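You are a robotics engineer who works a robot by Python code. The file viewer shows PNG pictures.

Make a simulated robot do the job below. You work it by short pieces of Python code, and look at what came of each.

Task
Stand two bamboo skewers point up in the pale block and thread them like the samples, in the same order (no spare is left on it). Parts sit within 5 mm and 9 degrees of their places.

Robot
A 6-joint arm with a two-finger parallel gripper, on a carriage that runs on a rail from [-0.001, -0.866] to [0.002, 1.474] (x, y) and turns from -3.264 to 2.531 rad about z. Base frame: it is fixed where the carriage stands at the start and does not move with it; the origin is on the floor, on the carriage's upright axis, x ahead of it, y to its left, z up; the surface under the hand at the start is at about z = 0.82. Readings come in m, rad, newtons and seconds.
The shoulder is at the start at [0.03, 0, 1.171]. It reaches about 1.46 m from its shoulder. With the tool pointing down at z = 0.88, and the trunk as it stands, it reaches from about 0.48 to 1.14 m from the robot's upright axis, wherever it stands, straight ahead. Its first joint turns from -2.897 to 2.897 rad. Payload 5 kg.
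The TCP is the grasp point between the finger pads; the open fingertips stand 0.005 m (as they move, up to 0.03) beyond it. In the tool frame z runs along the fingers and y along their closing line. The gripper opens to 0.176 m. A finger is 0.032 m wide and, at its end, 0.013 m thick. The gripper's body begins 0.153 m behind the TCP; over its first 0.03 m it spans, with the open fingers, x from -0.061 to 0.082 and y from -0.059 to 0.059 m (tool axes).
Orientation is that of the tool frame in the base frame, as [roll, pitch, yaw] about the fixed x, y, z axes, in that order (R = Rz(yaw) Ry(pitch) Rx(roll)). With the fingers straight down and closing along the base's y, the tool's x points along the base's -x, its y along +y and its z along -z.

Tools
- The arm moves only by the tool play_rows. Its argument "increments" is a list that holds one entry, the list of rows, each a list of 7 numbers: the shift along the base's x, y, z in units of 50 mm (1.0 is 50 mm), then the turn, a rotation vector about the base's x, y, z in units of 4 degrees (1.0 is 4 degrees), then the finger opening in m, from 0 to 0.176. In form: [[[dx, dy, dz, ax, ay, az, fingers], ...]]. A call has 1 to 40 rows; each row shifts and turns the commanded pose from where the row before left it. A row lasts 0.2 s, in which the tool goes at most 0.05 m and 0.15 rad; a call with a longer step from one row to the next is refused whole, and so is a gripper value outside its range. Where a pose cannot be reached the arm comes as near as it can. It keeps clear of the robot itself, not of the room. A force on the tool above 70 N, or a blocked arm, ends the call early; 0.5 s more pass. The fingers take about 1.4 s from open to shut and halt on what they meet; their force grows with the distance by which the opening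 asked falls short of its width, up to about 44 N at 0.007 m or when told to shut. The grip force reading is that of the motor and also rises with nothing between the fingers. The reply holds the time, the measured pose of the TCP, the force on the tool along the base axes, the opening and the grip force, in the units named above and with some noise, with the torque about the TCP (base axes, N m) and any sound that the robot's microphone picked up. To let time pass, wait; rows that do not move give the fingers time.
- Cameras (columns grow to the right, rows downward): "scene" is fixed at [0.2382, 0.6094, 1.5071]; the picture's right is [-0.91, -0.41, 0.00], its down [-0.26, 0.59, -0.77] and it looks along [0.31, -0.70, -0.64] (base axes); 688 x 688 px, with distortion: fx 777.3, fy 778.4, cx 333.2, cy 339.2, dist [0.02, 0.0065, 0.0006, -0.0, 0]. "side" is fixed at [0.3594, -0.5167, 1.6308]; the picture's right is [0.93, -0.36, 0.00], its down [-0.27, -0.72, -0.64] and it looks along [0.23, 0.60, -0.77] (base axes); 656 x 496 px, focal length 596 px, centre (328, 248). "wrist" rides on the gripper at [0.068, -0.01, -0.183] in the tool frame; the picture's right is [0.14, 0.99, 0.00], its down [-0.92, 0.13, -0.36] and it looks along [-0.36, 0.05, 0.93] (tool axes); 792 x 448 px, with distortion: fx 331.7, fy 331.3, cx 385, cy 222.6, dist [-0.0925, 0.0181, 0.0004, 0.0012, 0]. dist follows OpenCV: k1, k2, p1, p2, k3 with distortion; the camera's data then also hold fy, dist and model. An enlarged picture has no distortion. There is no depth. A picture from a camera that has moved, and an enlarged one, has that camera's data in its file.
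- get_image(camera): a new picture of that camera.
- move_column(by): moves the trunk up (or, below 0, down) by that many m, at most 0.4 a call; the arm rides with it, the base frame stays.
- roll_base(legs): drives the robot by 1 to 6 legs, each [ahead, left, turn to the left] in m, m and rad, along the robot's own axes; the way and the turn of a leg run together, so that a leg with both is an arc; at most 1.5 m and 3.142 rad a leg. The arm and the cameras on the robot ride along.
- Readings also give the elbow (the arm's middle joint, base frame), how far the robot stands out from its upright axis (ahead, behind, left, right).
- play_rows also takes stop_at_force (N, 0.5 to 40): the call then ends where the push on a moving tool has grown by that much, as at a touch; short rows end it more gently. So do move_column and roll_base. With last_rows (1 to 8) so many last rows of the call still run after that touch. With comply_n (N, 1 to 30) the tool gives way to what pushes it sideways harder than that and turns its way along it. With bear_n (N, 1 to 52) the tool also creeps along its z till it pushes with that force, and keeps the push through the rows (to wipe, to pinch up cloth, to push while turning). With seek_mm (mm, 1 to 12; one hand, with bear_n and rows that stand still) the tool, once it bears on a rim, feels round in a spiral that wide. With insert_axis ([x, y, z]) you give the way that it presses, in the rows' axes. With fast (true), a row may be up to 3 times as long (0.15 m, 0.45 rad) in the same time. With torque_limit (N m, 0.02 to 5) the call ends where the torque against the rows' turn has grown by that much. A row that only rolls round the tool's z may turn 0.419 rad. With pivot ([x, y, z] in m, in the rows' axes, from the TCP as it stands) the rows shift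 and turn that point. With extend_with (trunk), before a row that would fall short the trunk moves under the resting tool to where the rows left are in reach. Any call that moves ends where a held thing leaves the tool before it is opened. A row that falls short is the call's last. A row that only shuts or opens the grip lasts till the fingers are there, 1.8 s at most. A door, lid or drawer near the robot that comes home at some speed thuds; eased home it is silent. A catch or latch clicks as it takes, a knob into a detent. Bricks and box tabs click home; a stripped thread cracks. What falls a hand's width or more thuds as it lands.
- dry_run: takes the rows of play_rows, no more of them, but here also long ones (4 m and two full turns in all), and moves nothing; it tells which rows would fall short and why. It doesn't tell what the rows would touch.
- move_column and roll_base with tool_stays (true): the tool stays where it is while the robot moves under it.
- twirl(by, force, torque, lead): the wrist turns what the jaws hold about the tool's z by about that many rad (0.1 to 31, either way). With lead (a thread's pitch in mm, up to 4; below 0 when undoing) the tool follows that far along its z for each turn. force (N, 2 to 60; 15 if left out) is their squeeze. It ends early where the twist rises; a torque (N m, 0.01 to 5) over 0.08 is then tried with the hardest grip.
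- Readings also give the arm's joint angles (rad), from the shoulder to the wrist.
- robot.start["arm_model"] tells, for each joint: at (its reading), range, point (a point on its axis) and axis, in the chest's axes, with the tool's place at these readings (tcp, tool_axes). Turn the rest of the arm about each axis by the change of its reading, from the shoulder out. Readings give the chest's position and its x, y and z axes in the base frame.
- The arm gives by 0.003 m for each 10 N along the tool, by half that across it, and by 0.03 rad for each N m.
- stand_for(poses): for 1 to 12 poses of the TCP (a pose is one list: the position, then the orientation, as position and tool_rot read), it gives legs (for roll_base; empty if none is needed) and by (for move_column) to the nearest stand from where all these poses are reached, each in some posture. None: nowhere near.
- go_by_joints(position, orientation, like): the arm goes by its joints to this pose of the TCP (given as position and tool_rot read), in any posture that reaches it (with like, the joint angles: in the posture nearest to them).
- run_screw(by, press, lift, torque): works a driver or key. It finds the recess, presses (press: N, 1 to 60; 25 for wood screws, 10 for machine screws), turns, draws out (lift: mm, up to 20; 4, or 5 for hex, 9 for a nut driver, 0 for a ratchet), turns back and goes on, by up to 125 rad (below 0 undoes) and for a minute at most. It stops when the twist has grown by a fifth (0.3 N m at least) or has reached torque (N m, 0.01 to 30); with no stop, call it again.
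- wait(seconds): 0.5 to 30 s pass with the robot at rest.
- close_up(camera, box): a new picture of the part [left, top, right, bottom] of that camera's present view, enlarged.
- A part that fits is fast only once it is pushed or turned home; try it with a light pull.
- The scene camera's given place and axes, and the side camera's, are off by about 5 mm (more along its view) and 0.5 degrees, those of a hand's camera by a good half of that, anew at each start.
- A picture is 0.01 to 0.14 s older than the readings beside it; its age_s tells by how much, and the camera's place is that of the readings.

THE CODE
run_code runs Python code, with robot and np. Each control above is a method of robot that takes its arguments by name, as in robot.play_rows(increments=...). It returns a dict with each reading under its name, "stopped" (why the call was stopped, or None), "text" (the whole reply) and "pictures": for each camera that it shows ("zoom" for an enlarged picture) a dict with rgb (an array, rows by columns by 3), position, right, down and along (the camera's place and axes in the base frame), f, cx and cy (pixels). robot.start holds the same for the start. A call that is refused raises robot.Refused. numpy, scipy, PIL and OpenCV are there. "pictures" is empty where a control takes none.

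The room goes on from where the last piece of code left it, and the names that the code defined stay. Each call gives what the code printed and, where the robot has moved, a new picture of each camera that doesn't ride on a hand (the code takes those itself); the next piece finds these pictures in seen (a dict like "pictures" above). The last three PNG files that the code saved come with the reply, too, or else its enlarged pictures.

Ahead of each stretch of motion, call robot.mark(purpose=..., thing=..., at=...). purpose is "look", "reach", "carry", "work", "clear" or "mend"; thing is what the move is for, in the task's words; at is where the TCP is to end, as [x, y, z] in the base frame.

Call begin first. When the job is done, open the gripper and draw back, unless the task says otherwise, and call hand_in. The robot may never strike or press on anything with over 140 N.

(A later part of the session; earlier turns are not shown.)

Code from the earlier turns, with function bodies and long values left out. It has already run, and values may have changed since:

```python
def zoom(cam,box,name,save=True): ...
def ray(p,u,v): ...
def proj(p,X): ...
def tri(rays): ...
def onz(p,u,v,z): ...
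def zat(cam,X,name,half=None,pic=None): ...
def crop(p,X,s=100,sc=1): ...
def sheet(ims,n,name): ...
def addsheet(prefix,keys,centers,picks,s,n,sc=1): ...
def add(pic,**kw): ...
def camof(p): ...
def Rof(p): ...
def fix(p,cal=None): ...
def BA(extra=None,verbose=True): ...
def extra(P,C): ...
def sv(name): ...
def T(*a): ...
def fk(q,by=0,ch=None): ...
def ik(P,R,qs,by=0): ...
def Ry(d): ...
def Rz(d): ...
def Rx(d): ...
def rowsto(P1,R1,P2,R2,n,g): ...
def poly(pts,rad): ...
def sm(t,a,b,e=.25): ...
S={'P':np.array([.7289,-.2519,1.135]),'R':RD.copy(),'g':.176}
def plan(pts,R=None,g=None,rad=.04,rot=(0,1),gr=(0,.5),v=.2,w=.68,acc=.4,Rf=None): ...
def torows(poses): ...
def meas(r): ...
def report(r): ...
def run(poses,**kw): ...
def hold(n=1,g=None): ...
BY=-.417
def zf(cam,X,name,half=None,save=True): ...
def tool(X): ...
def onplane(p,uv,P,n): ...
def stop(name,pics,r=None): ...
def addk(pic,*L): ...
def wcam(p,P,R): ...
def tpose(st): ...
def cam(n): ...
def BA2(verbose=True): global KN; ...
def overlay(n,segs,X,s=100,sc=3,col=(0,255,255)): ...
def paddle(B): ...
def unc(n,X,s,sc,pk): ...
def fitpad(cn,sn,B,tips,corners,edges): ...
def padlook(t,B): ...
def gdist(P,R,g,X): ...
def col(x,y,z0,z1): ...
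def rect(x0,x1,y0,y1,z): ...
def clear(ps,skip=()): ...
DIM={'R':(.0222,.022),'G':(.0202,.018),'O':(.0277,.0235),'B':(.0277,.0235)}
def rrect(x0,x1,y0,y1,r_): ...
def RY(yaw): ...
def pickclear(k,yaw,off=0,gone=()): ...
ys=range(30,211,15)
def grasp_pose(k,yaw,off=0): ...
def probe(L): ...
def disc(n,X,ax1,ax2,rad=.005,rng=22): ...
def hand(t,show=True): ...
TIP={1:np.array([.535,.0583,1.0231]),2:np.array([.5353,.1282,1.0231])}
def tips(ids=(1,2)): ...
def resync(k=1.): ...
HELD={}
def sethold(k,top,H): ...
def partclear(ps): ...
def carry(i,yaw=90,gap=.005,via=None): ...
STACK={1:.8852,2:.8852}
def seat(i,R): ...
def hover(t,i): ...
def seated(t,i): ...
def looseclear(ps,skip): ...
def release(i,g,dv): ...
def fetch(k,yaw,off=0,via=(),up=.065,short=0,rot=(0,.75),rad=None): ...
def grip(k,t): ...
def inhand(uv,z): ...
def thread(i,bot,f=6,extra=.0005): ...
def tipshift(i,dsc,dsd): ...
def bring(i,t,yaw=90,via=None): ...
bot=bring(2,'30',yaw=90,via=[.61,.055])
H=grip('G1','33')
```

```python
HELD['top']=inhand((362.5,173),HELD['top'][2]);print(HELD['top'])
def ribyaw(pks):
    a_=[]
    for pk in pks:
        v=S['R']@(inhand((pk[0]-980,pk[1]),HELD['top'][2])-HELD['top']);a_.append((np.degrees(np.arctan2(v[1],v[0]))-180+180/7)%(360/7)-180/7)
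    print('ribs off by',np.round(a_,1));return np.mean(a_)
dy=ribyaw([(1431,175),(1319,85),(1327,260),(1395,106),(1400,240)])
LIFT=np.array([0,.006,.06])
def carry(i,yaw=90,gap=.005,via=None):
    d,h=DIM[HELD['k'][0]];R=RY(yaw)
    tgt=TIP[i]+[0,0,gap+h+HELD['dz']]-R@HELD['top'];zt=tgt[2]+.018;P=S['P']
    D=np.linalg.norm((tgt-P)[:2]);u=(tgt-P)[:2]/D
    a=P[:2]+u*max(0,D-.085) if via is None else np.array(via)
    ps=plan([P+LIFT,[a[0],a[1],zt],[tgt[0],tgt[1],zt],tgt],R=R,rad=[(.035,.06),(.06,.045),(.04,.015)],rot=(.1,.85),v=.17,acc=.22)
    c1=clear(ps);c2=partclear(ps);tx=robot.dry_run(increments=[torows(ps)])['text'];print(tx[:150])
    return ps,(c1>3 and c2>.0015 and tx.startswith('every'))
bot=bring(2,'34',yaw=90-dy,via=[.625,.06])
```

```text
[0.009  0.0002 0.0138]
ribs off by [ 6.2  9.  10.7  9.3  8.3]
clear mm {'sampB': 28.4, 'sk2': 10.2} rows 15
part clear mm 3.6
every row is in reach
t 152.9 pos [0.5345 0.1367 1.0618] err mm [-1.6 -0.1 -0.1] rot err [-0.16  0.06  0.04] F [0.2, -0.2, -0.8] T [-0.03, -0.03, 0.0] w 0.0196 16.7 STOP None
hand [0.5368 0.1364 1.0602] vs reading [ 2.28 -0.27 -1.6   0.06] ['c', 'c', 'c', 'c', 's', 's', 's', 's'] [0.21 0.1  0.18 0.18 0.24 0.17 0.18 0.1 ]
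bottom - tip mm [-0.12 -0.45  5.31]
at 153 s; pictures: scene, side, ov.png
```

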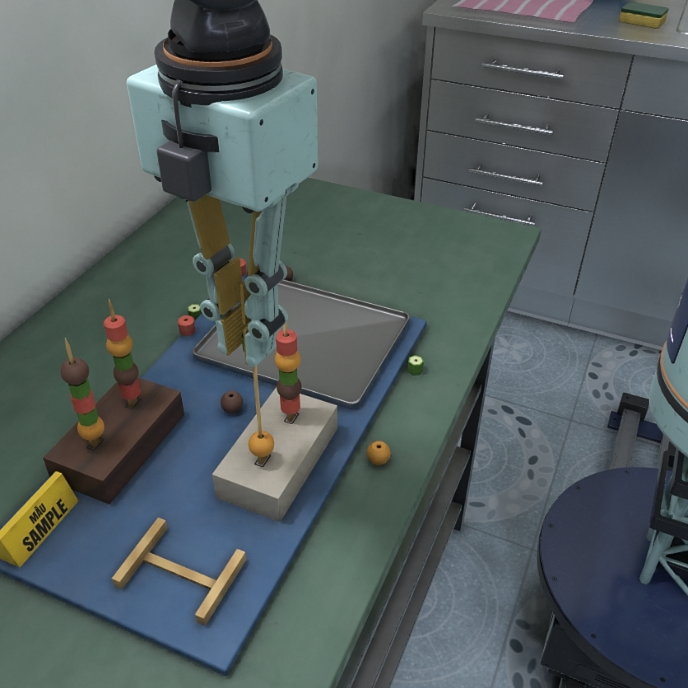

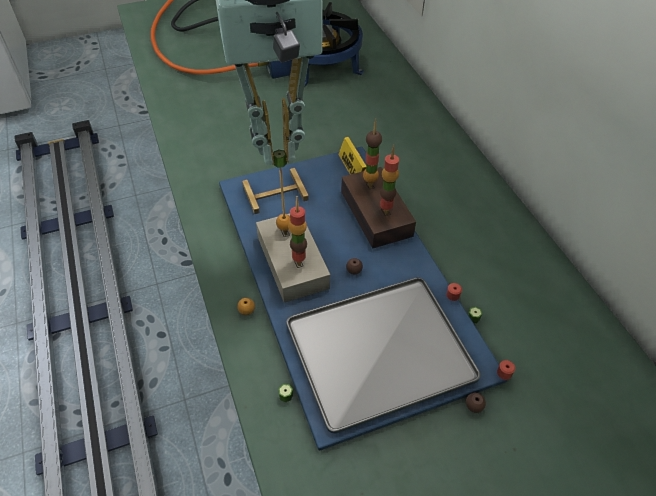

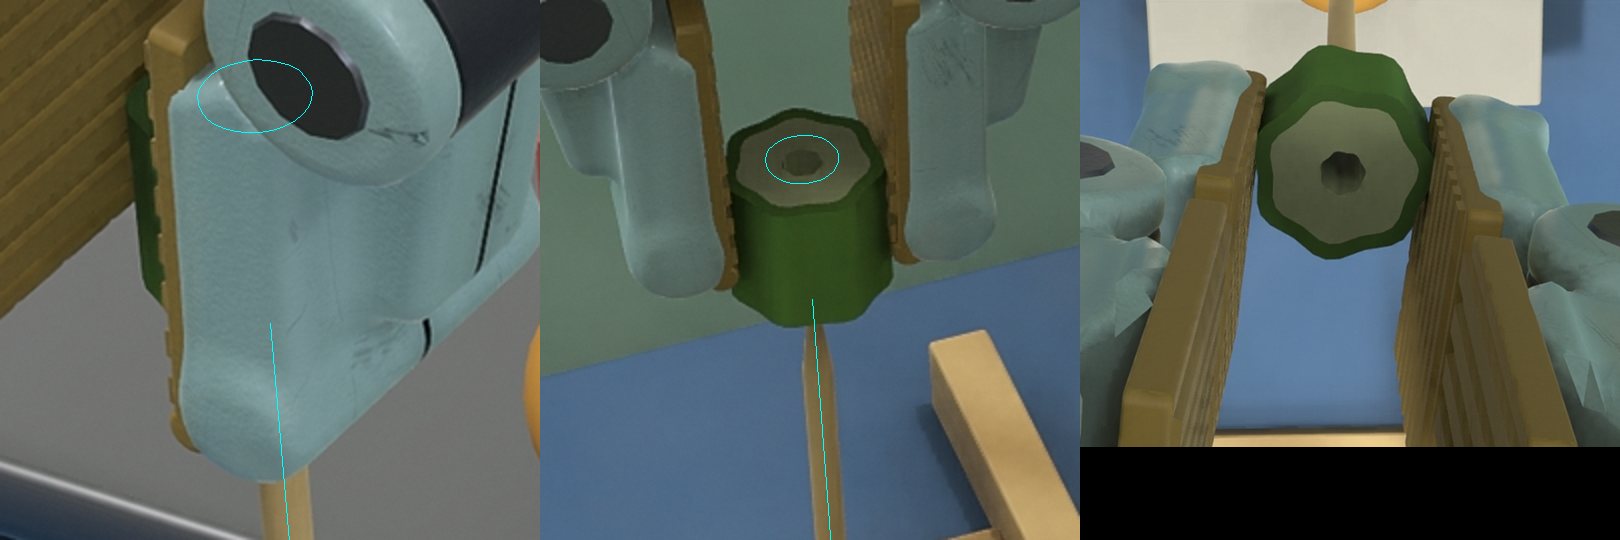

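```python
r=thread(2,bot,extra=.001);seated('35',2)
for k in ['R3','R4','G4']: print(k,np.array([int(1000*pickclear(k,y)) for y in ys]))
print([int(1000*pickclear('G4',y,.006)) for y in (170,175,180,185,190)])
```

```text
clear mm {'sk2': 5.7, 'onO1': 2.5} rows 28
clear 2.5
t 158.9 pos [0.5362 0.1365 0.9423] err mm [ 0.1 -0.9  1.3] rot err [-0.18 -0.06  0.04] F [-0.9, 0.1, 4.3] T [-0.08, 0.01, 0.03] w 0.0196 16.3 STOP None
hand [0.5366 0.1365 0.9399] vs reading [ 0.39 -0.04 -2.41  0.11] ['c', 'c', 'c', 'c', 's', 's', 's', 's'] [0.15 0.14 0.17 0.24 0.04 0.26 0.32 0.17]
bottom [0.5351 0.1275 0.9081] above seat mm -0.35
R3 [ 2 -1 -2 -2  0 -2 -2 -1  2  2  2  5  2]
R4 [ 6  2  3  5  4  1  5 12 18 20 19 12  6]
G4 [-9 -9 -9 -8 -6 -8 -9 -9 -8 -5  0 -5 -9]
[1, 3, 6, 3, 1]
at 159 s; pictures: scene, side, ov.png
```

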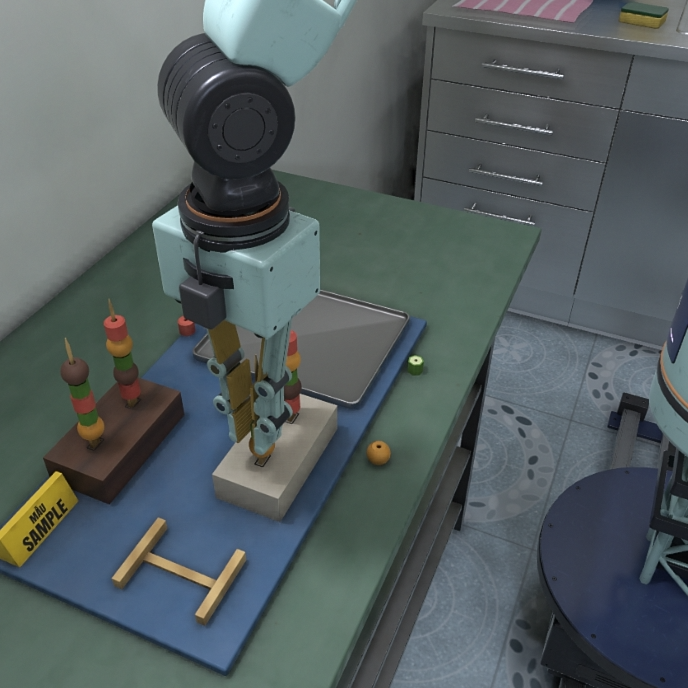

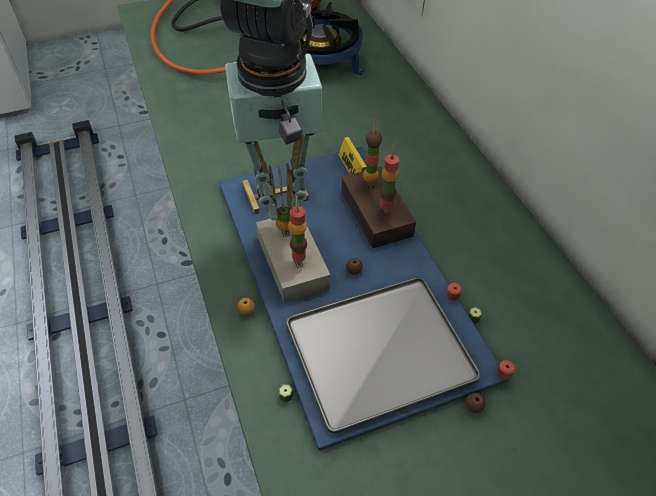

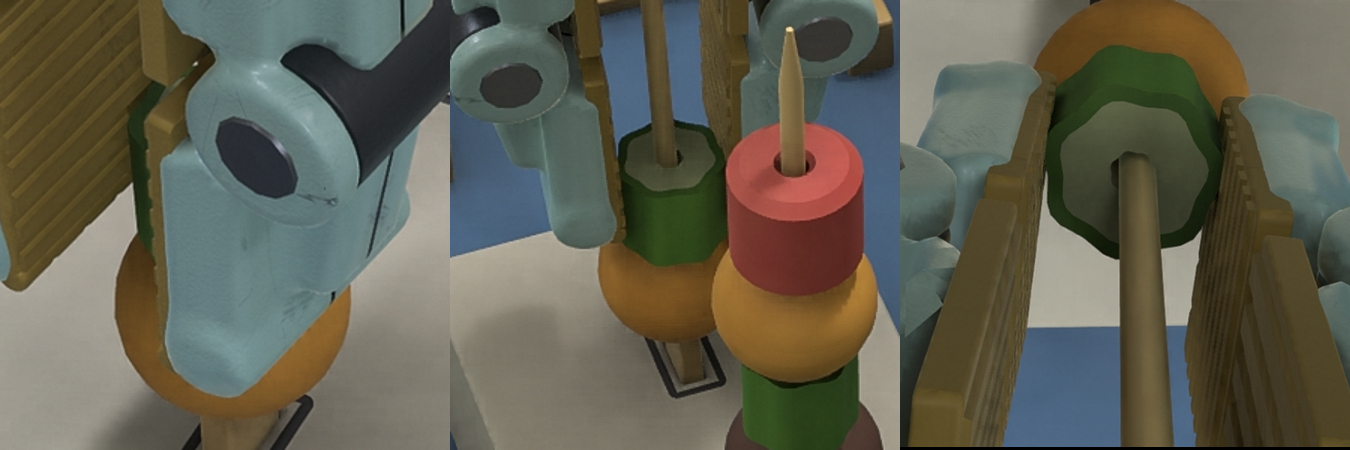

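```python
release(2,.0342,np.array([0,0,1.066-S['P'][2]]))
resync(.4)
fetch('R4',130,via=[[.63,.02,1.075]],up=.085,short=.024)
H=hand('36');dd=H-grasp_pose('R4',130)[0];print(dd);zoom('wrist',[300,150,470,246],'w36');sv('c36')
```

```text
clear mm {'sk2': 14.5, 'onO1': 3.8, 'onG1': 6.6} rows 8
t 161.8 pos [0.536  0.1379 1.0658] err mm [-0.1  0.5 -0.2] rot err [-0.05  0.04  0.04] F [-0.6, 0.1, 0.3] T [0.0, 0.03, 0.01] w 0.0339 0.1 STOP None
clear mm {'sk1': 21.4, 'sk2': 12.9} rows 19
loose {'R4': 8.7}
every row is in reach
t 165.9 pos [ 0.7626 -0.2191  0.8881] err mm [ 0.3 -2.3 -0.7] rot err [-0.28 -0.11  0.21] F [-0.6, 0.2, -0.8] T [0.03, 0.0, 0.02] w 0.0339 0.1 STOP None
hand [ 0.7623 -0.2174  0.885 ] vs reading [-0.27  1.72 -3.06  0.5 ] ['c', 'c', 'c', 'c'] [0.08 0.04 0.09 0.06]
[ 0.     -0.0006  0.0202]
w36 (447, 792, 3) 1527.2 396.5 338.4
at 166 s; pictures: scene, side, w36.png, c36.png
```

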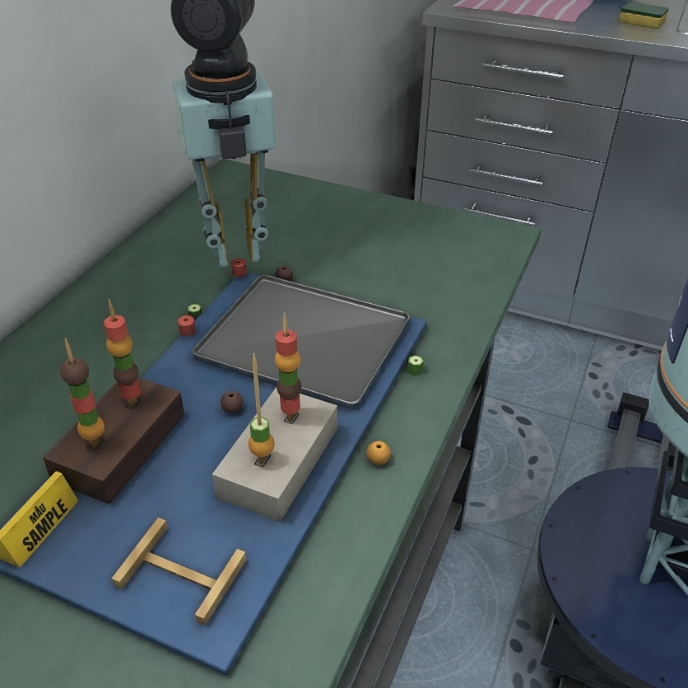

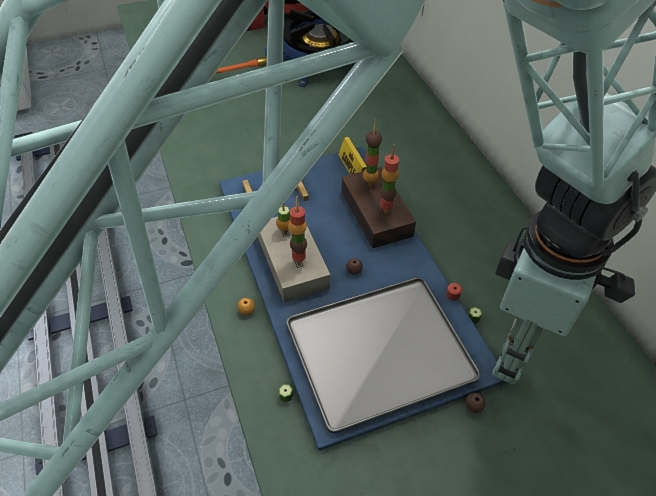

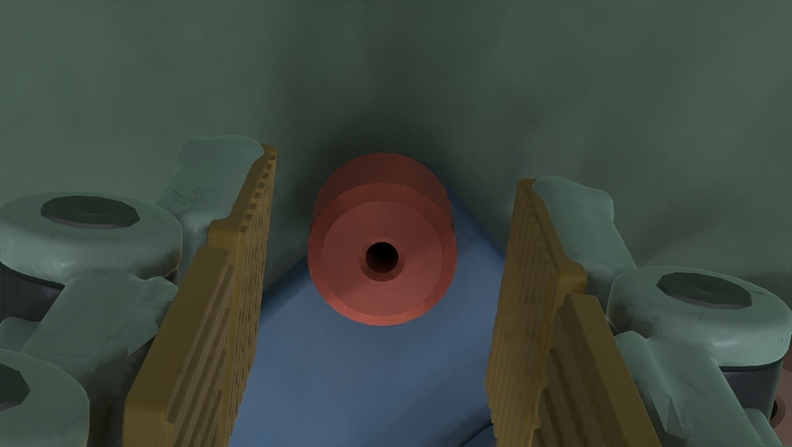

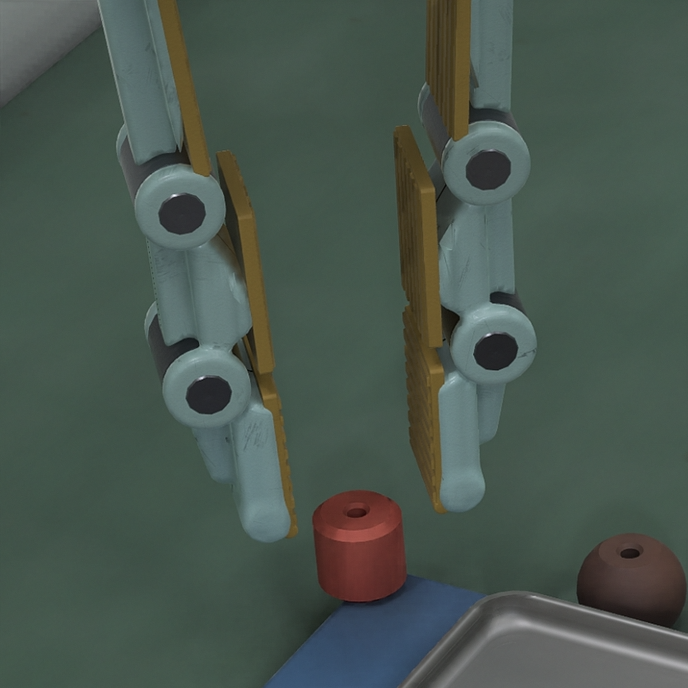

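```python
r=run(plan([S['P']+[0,.0004,-.0228]],v=.06,acc=.14))
H=grip('R4','37');tips((2,))
```

```text
t 167.2 pos [ 0.7638 -0.217   0.8656] err mm [ 1.5 -0.6 -0.4] rot err [-0.2  -0.2   0.21] F [0.3, 1.0, -0.5] T [0.01, 0.02, 0.01] w 0.0339 0.1 STOP None
t 168.0 pos [ 0.7637 -0.217   0.8658] err mm [ 1.4 -0.6 -0.2] rot err [-0.2  -0.2   0.21] F [0.3, -0.3, -0.8] T [0.01, -0.02, 0.01] w 0.0217 16.6 STOP None
hand [ 0.7619 -0.2167  0.8625] vs reading [-1.85  0.27 -3.3   0.23] ['c', 'c', 'c', 'c'] [0.09 0.11 0.1  0.1 ]
in hand [ 0.29 -0.   10.  ] moved [-0.21 -0.18 -0.  ]
tip 2 [0.5355 0.1278 1.0232] [0.09 0.09]
at 168 s; pictures: scene, side, ov.png
```

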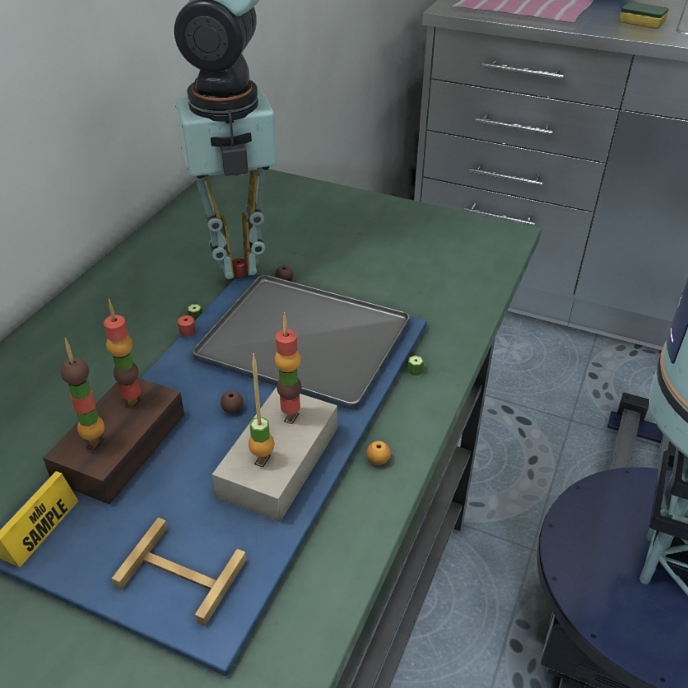

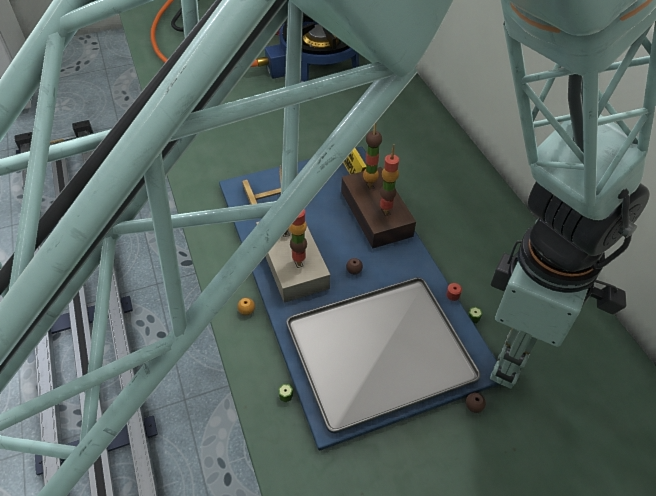

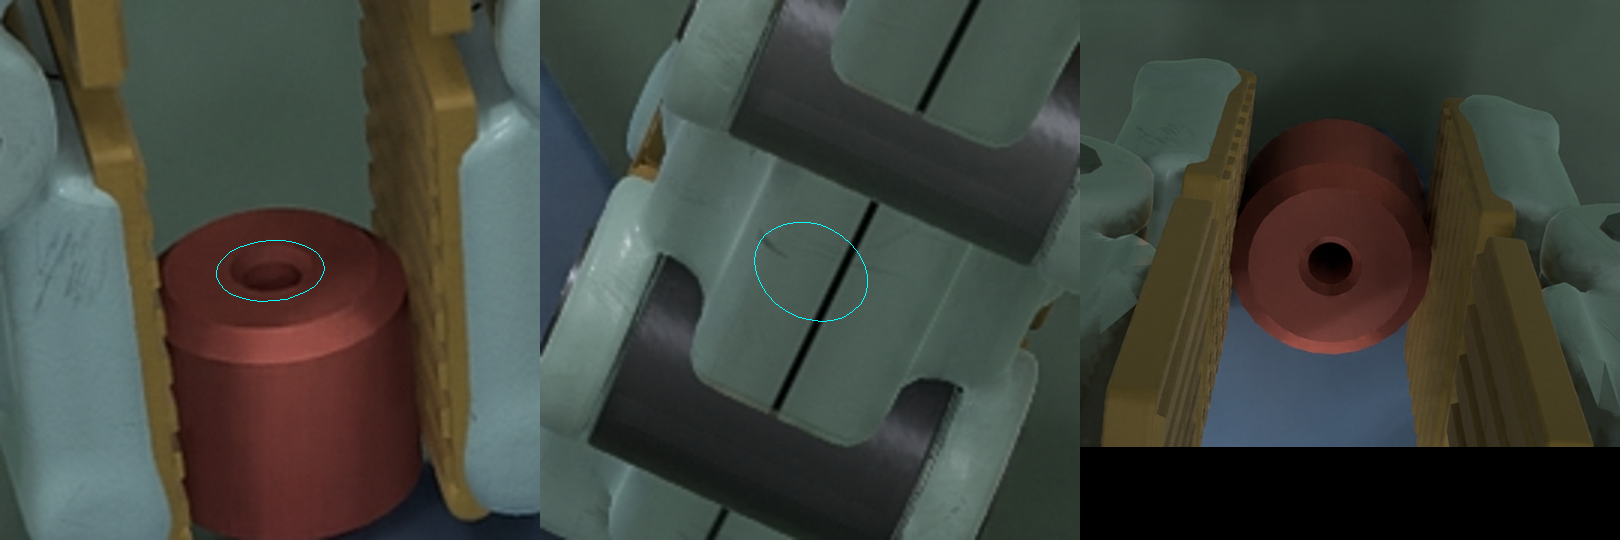

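```python
HELD['top']=inhand((350.5,265.5),.0095);print(HELD['top'])
LIFT=np.array([0,0,.06])
bot=bring(2,'38',yaw=100,via=[.615,.02])
```

```text
[-0.0004  0.0001  0.0095]
clear mm {'sk1': 27.5, 'sk2': 10.7} rows 19
part clear mm 3.7
every row is in reach
t 172.2 pos [0.534  0.1271 1.0603] err mm [-0.9 -0.3 -1.4] rot err [-0.14 -0.18  0.24] F [0.3, -0.1, -1.0] T [-0.02, 0.06, 0.01] w 0.0217 17.2 STOP None
hand [0.5348 0.1269 1.0585] vs reading [ 0.8  -0.24 -1.75  0.18] ['c', 'c', 'c', 'c', 's', 's', 's', 's'] [0.08 0.07 0.21 0.18 0.25 0.13 0.12 0.05]
bottom - tip mm [-0.77 -0.63  3.88]
at 172 s; pictures: scene, side, ov.png
```

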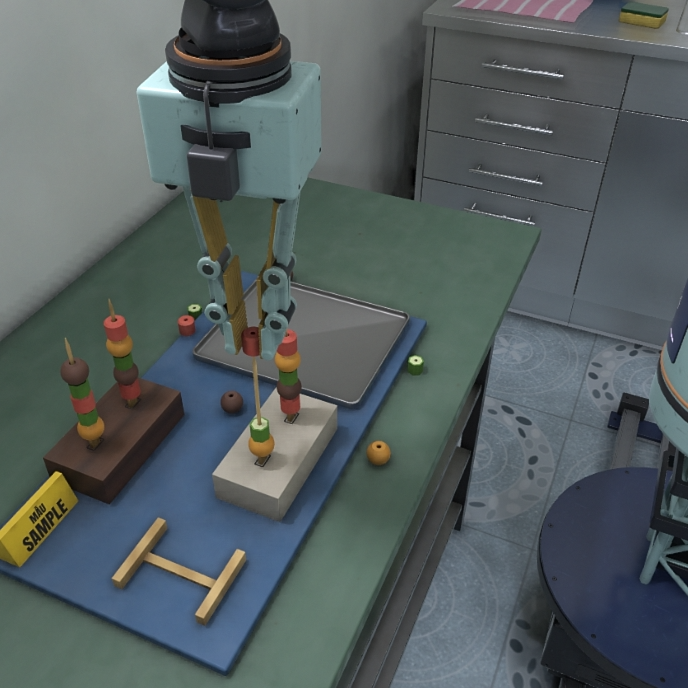

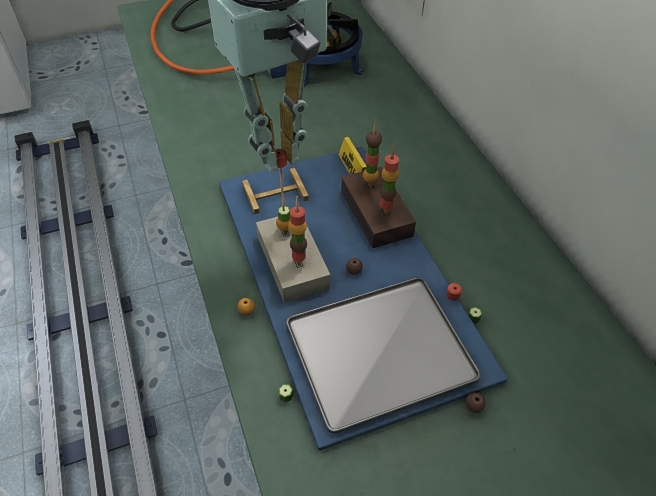

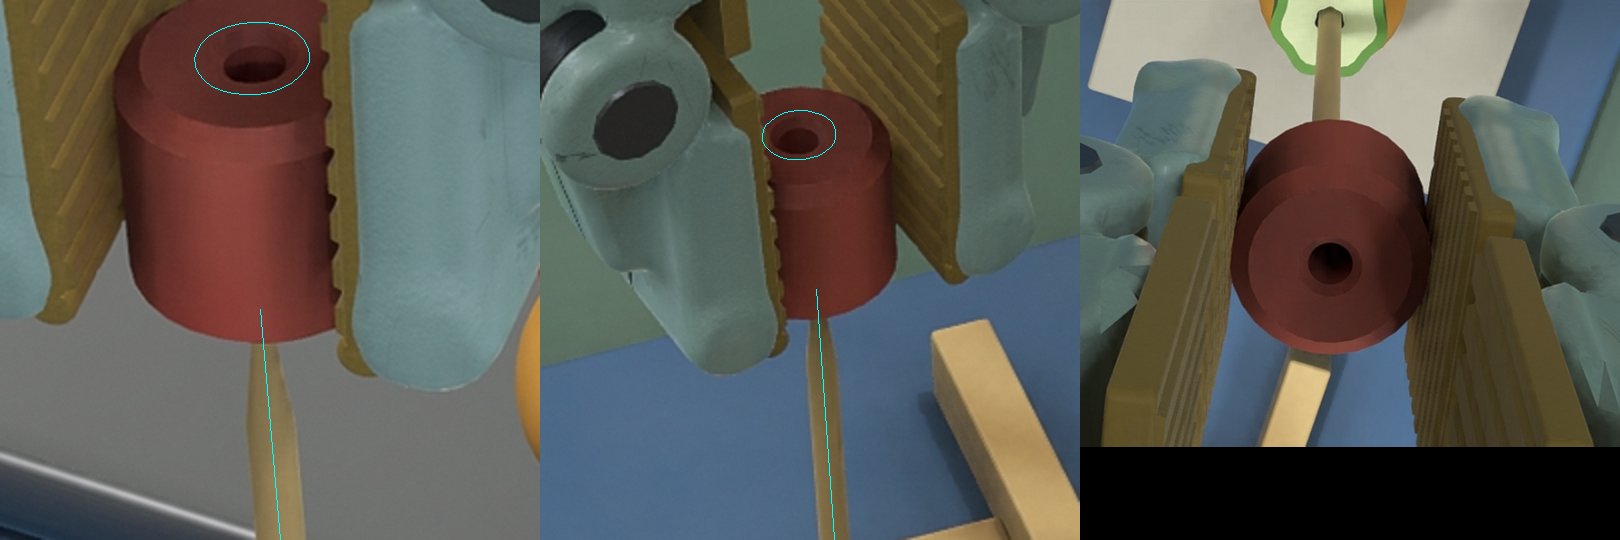

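```python
STACK[2]=.9262
r=thread(2,bot,extra=.0008);seated('39',2)
keep=dict(S)
S['P']=np.r_[S['P'][:2],1.066];S['g']=.0342
Pk,Rk,gk=grasp_pose('G4',180,.005)
ps=plan([[.53,0.0,1.07],Pk+[0,0,.085],Pk],R=Rk,g=gk,gr=(0,1),rad=[.05,(.05,.055)],rot=(0,.75),v=.17,acc=.2)
clear(ps);up_=(S['P'],S['R'],S['g']);S.update(keep)
print(robot.dry_run(increments=[torows([up_]+ps)])['text'])
q=np.array(r['joint angles'])
for p,R_,g in ps[::2]:
    q,e=ik(p,R_,q,BY);print(p,np.round(q,2))
```

```text
clear mm {'sk2': 6.9, 'onB2': 39.0, 'onO2': 37.0, 'onR2': 39.7, 'onO1': 21.5, 'onG1': 3.5} rows 24
clear 3.5
t 177.3 pos [0.537  0.1279 0.9603] err mm [ 1.5 -0.4  0.3] rot err [-0.03 -0.16  0.19] F [0.0, -0.1, 3.0] T [0.05, 0.0, 0.03] w 0.0217 16.5 STOP None
hand [0.5358 0.1276 0.9573] vs reading [-1.19 -0.31 -2.99  0.16] ['c', 'c', 'c', 'c', 's', 's', 's', 's'] [0.08 0.06 0.18 0.21 0.21 0.23 0.19 0.06]
bottom [0.5357 0.1279 0.9258] above seat mm -0.39
clear mm {'sk1': 13.4, 'sk2': 16.6, 'onR2': 37.6} rows 19
every row is in reach
[0.5353 0.1243 1.0661] [-0.82  0.55  0.    1.81 -0.    0.78 -0.93]
[0.534  0.0924 1.0671] [-0.79  0.52  0.    1.87 -0.    0.75 -1.01]
[0.5317 0.0428 1.0685] [-0.74  0.48  0.    1.95 -0.    0.71 -1.29]
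[0.524  0.0002 1.0598] [-0.7   0.45  0.    2.03 -0.    0.66 -1.61]
[ 0.508  -0.0335  1.0362] [-0.68  0.44  0.    2.12 -0.    0.58 -1.9 ]
[ 0.4893 -0.0619  1.0076] [-0.66  0.45  0.    2.21 -0.    0.48 -2.19]
[ 0.4658 -0.0976  0.9715] [-0.63  0.47  0.    2.32 -0.    0.36 -2.47]
[ 0.4458 -0.1281  0.9159] [-0.61  0.55  0.    2.41 -0.    0.19 -2.53]
[ 0.4436 -0.1315  0.8684] [-0.6   0.64  0.    2.43 -0.    0.08 -2.54]
[ 0.4436 -0.1315  0.8524] [-0.6   0.67  0.    2.43 -0.    0.04 -2.54]
at 177 s; pictures: scene, side, ov.png
```

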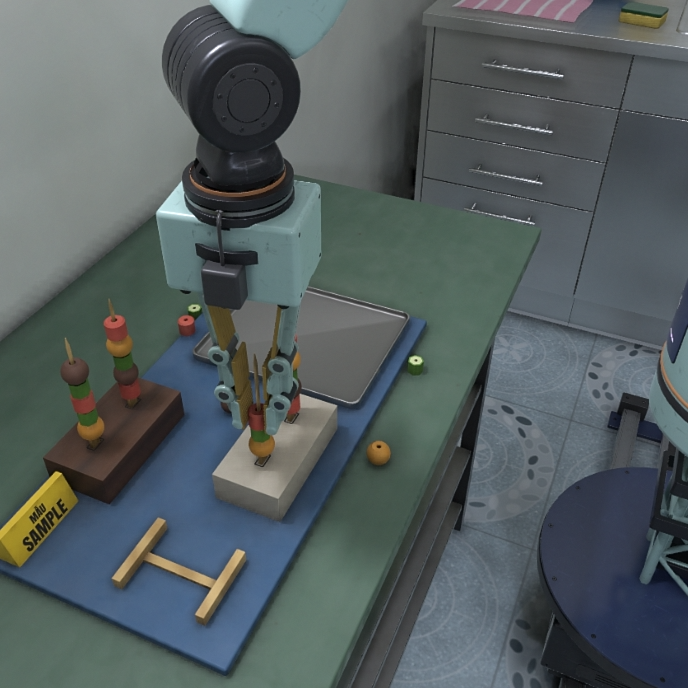

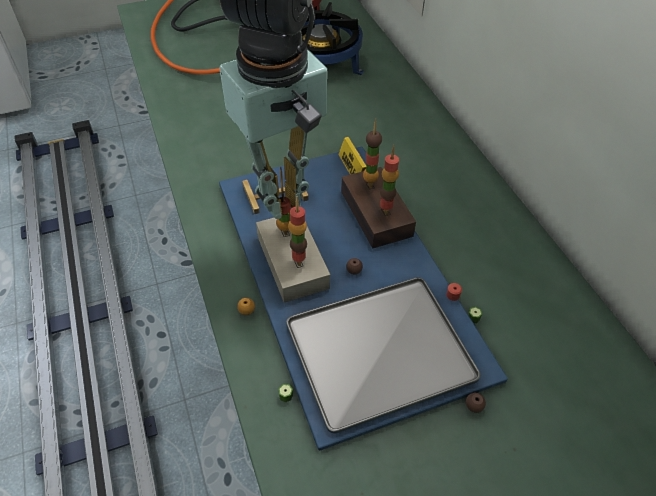

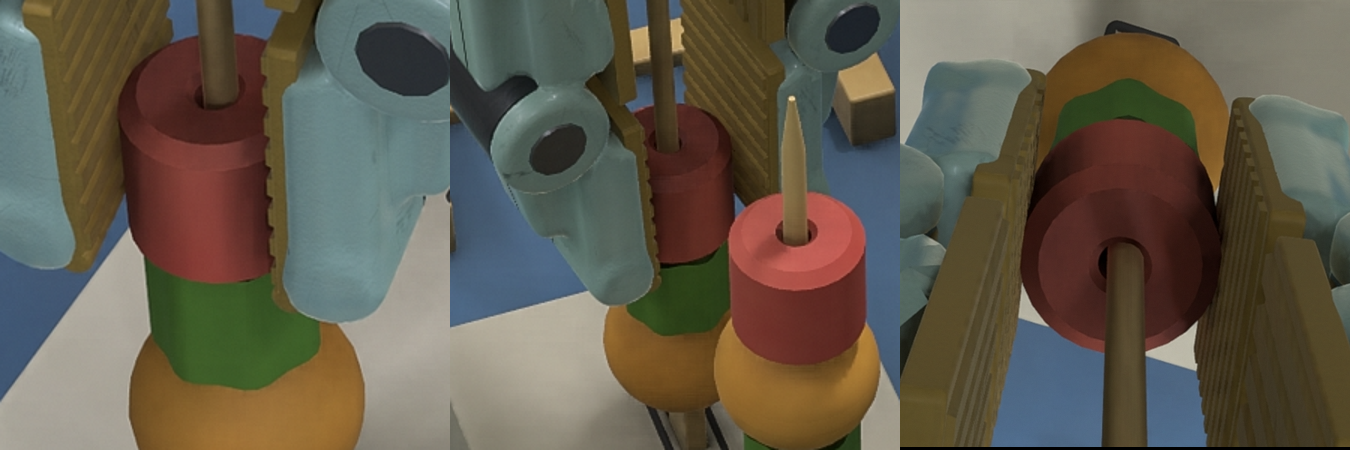

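```python
release(2,.0342,np.array([0,0,1.068-S['P'][2]]))
resync(.4)
fetch('G4',180,off=.005,via=[[.54,0.0,1.074]],up=.085,short=.022)
H=hand('40');dd=H-grasp_pose('G4',180,.005)[0];print(dd,S['r']['joint angles']);zoom('wrist',[300,150,470,246],'w40');sv('c40')
```

```text
clear mm {'sk2': 14.9, 'onB2': 39.4, 'onO2': 37.4, 'onO1': 21.7, 'onG1': 7.6, 'onR4': 5.8} rows 7
t 179.6 pos [0.5348 0.127  1.0672] err mm [-0.7 -1.3 -0.8] rot err [ 0.03 -0.15  0.19] F [0.2, -0.3, 0.3] T [0.01, 0.0, 0.03] w 0.0343 0.0 STOP None
clear mm {'sk1': 17.9, 'sk2': 19.0} rows 19
loose {'G4': 9.5}
every row is in reach
t 183.8 pos [ 0.4423 -0.1313  0.8723] err mm [-1.3  0.2 -2.1] rot err [0.03 0.11 0.06] F [-0.4, 0.0, -0.1] T [-0.02, -0.05, -0.02] w 0.0313 0.0 STOP None
hand [ 0.442  -0.1302  0.8715] vs reading [-0.34  1.1  -0.79  0.27] ['c', 'c', 'c', 'c'] [0.08 0.08 0.06 0.11]
[-0.0016  0.0013  0.0191] [-0.602, 0.627, 0.0, 2.431, 0.003, 0.086, -2.545]
w40 (447, 792, 3) 1527.2 396.5 338.4
at 184 s; pictures: scene, side, w40.png, c40.png
```

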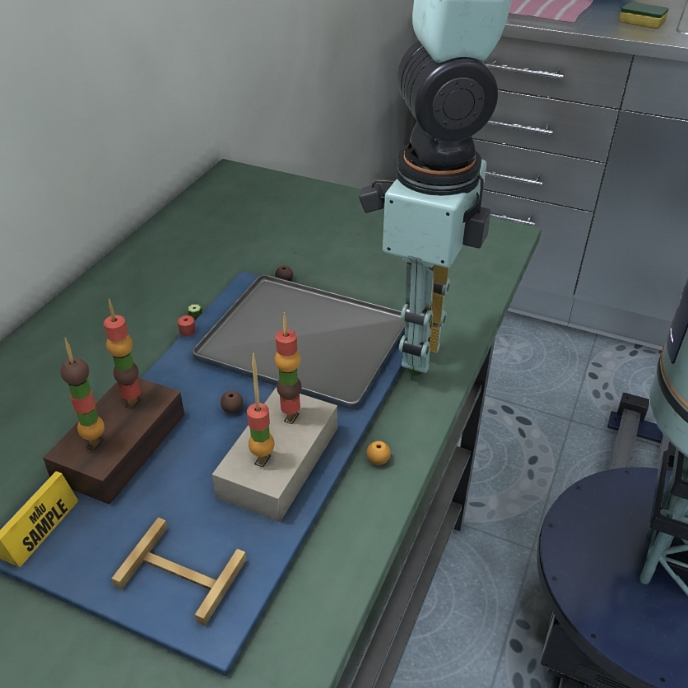

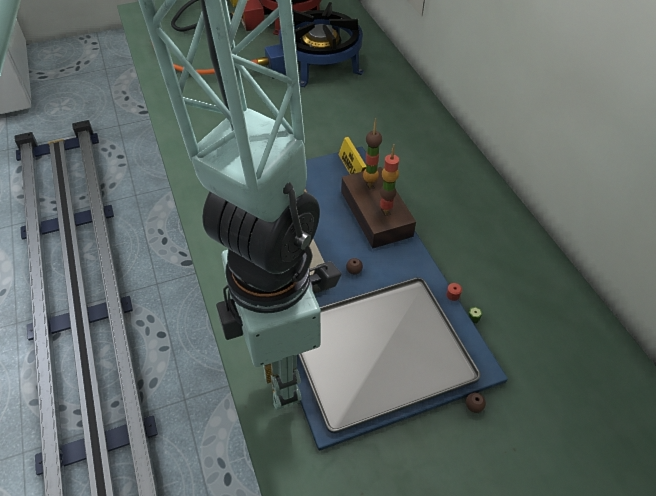

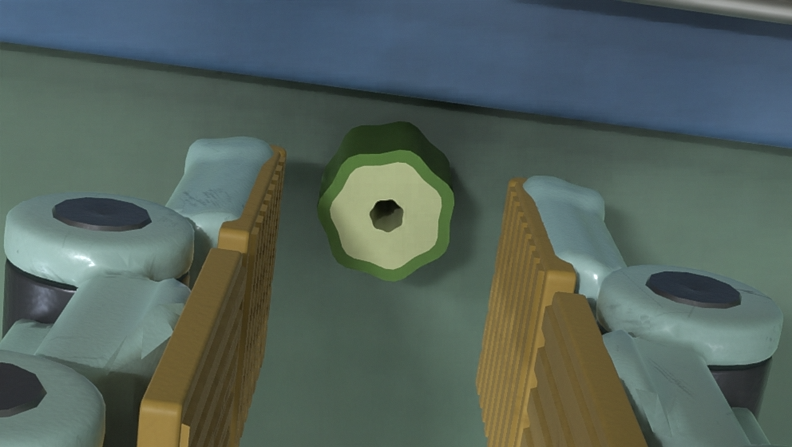

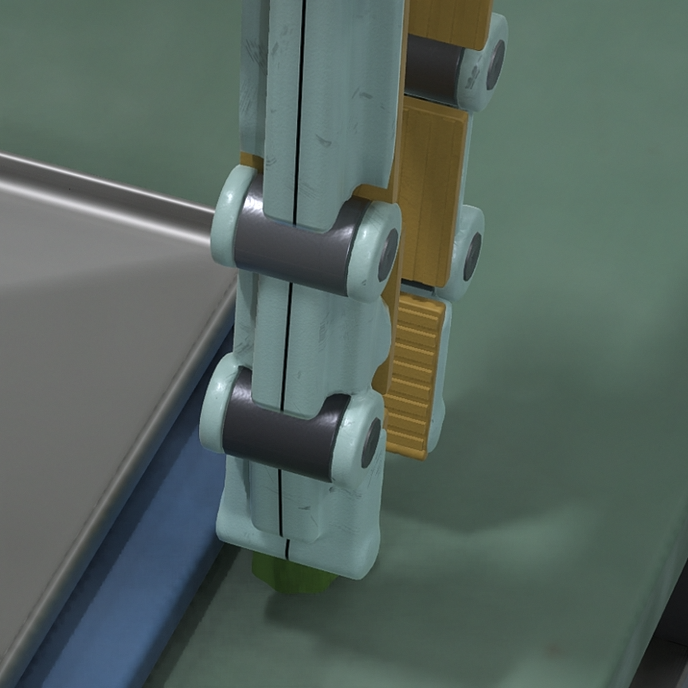

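```python
r=run(plan([S['P']+[.001,.0006,-.0195]],v=.05,acc=.12))
print(r['joint angles'])
H=grip('G4','41');tips((2,))
```

```text
t 185.0 pos [ 0.4436 -0.131   0.8536] err mm [-1.  -0.1 -1.3] rot err [0.03 0.11 0.06] F [-0.4, 0.2, -0.3] T [-0.02, 0.02, 0.0] w 0.0313 0.0 STOP None
[-0.602, 0.667, 0.0, 2.428, 0.002, 0.049, -2.543]
t 186.2 pos [ 0.4436 -0.131   0.8538] err mm [-1.  -0.1 -1.1] rot err [0.03 0.   0.06] F [0.6, 0.7, 0.0] T [0.03, 0.01, 0.01] w 0.0202 17.1 STOP None
hand [ 0.4436 -0.1289  0.8535] vs reading [-0.01  2.1  -0.29 -0.17] ['c', 'c', 'c', 'c'] [0.14 0.21 0.13 0.19]
in hand [ 4.97  0.   16.4 ] moved [-0.    2.57  0.  ]
tip 2 single views [array([0.5358, 0.1278, 1.0232]), array([0.5303, 0.1285, 1.0232])]
at 186 s; pictures: scene, side, ov.png
```

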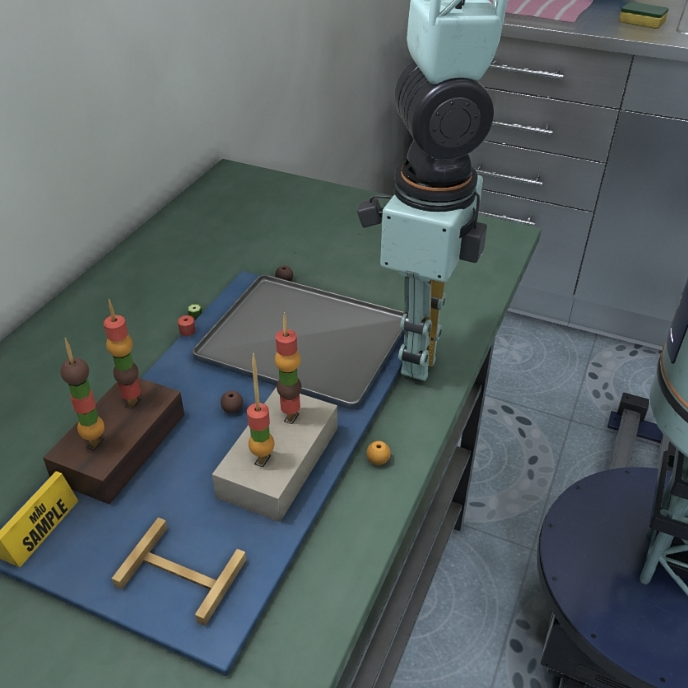

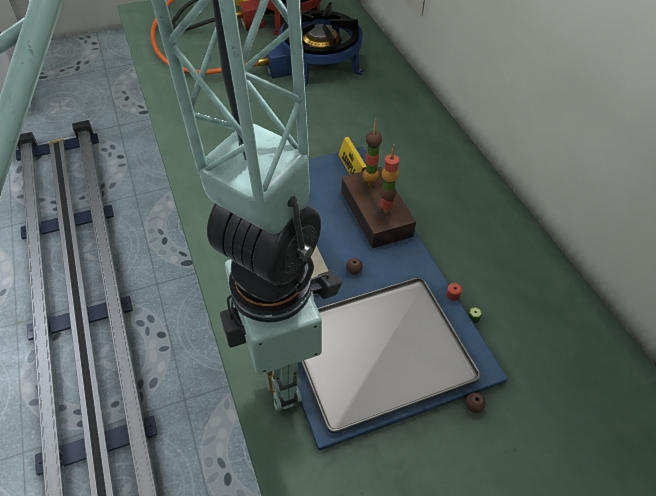

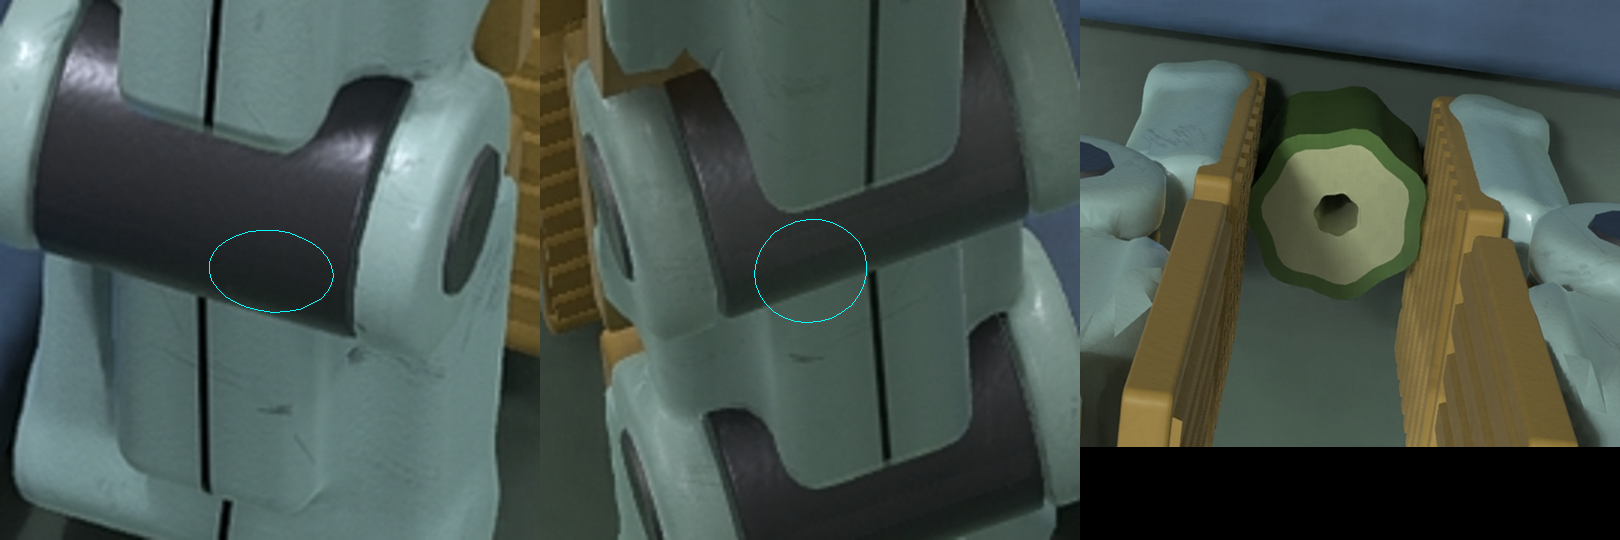

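```python
TIP[2]=np.array([.5358,.1278,1.0232])
HELD['top']=inhand((356,214.5),.0139);print(HELD['top'])
dy=ribyaw([(1248,208),(1345,300),(1366,130),(1425,186),(1298,137)])
yw=180-dy-360/7;print(yw)
resync(.5);HELD['dz']=.002
for via in ([.505,-.02],[.52,-.025],[.535,-.03]):
    ps,ok=carry(2,yw,via=via)
    if ok and clear(ps,skip=('sk2',))>12: break
else: raise SystemExit
robot.mark(purpose='carry',thing='green okra piece onto the near skewer',at=seat(2,ps[-1][1]).tolist())
r=run(ps);bot=hover('42',2)
```

```text
[0.004  0.0001 0.0139]
ribs off by [16.  13.1 14.6 13.4  6.7]
115.82304076349273
clear mm {'sk1': 25.5, 'sk2': 10.4} rows 18
part clear mm 3.7
every row is in reach
clear mm {'sk1': 25.5} rows 18
t 190.3 pos [0.5343 0.1312 1.0607] err mm [ 0.2 -0.3 -1.4] rot err [ 0.04 -0.34  0.35] F [-0.7, -0.3, 0.1] T [0.01, -0.03, 0.02] w 0.0202 16.7 STOP None
hand [0.5356 0.1308 1.0588] vs reading [ 1.32 -0.36 -1.9  -0.26] ['c', 'c', 'c', 'c', 's', 's', 's', 's'] [0.09 0.07 0.11 0.49 0.16 0.24 0.21 0.04]
bottom - tip mm [ 1.69 -0.62  3.71]
at 190 s; pictures: scene, side, ov.png
```

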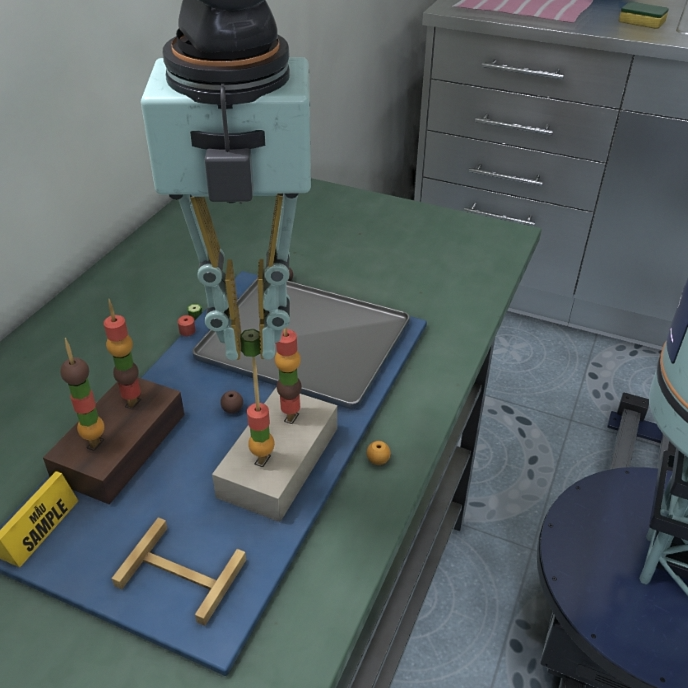

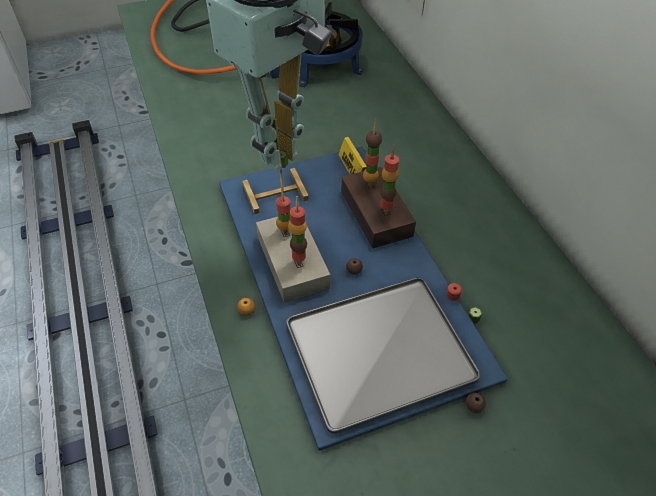

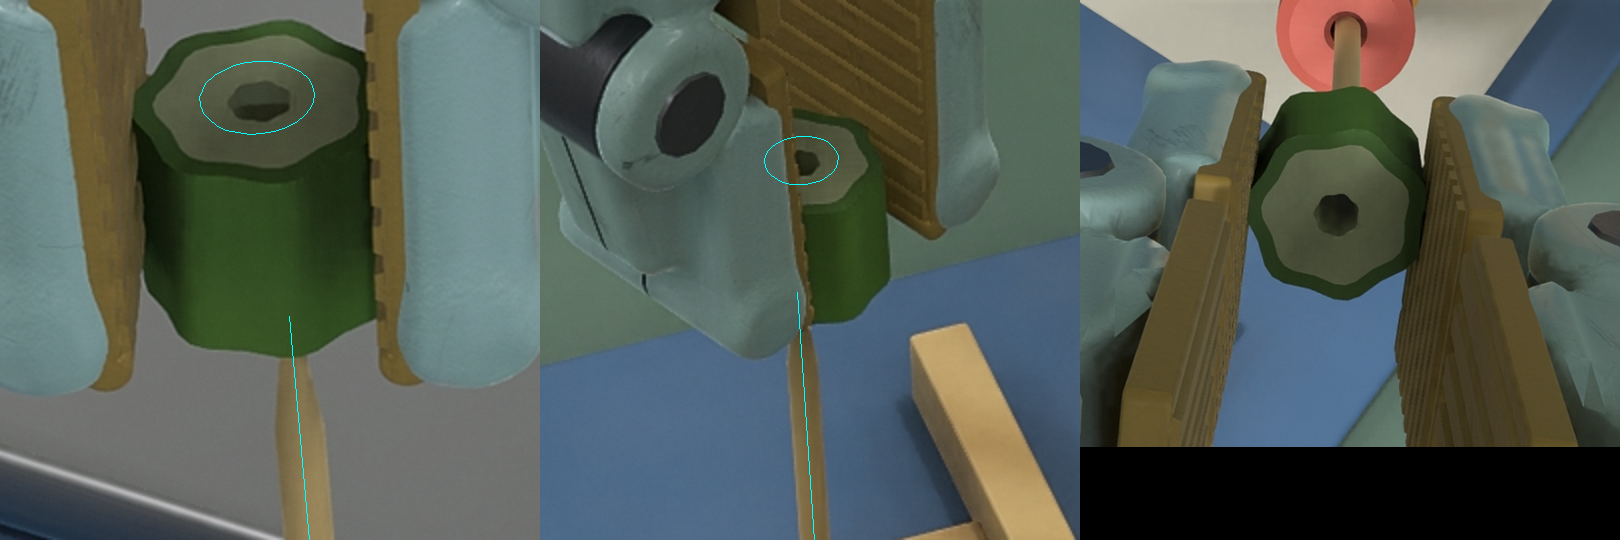

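```python
STACK[2]=.948
r=thread(2,bot+[-.0002,.0001,-.0002],extra=.0005);seated('43',2)
```

```text
clear mm {'sk2': 5.5, 'onO2': 38.3, 'onR2': 38.5, 'onG1': 26.4, 'onR4': 4.7} rows 20
clear 4.7
t 194.6 pos [0.5352 0.1314 0.9816] err mm [ 2.8 -0.8 -1.3] rot err [ 0.04 -0.34  0.35] F [0.1, 0.4, 0.4] T [-0.02, -0.03, 0.02] w 0.0202 16.4 STOP None
hand [0.5344 0.1314 0.981 ] vs reading [-0.77 -0.03 -0.61 -0.24] ['c', 'c', 'c', 'c', 's', 's', 's', 's'] [0.06 0.16 0.11 0.47 0.16 0.31 0.21 0.03]
bottom [0.5363 0.1277 0.9491] above seat mm 1.1
at 195 s; pictures: scene, side, ov.png
```

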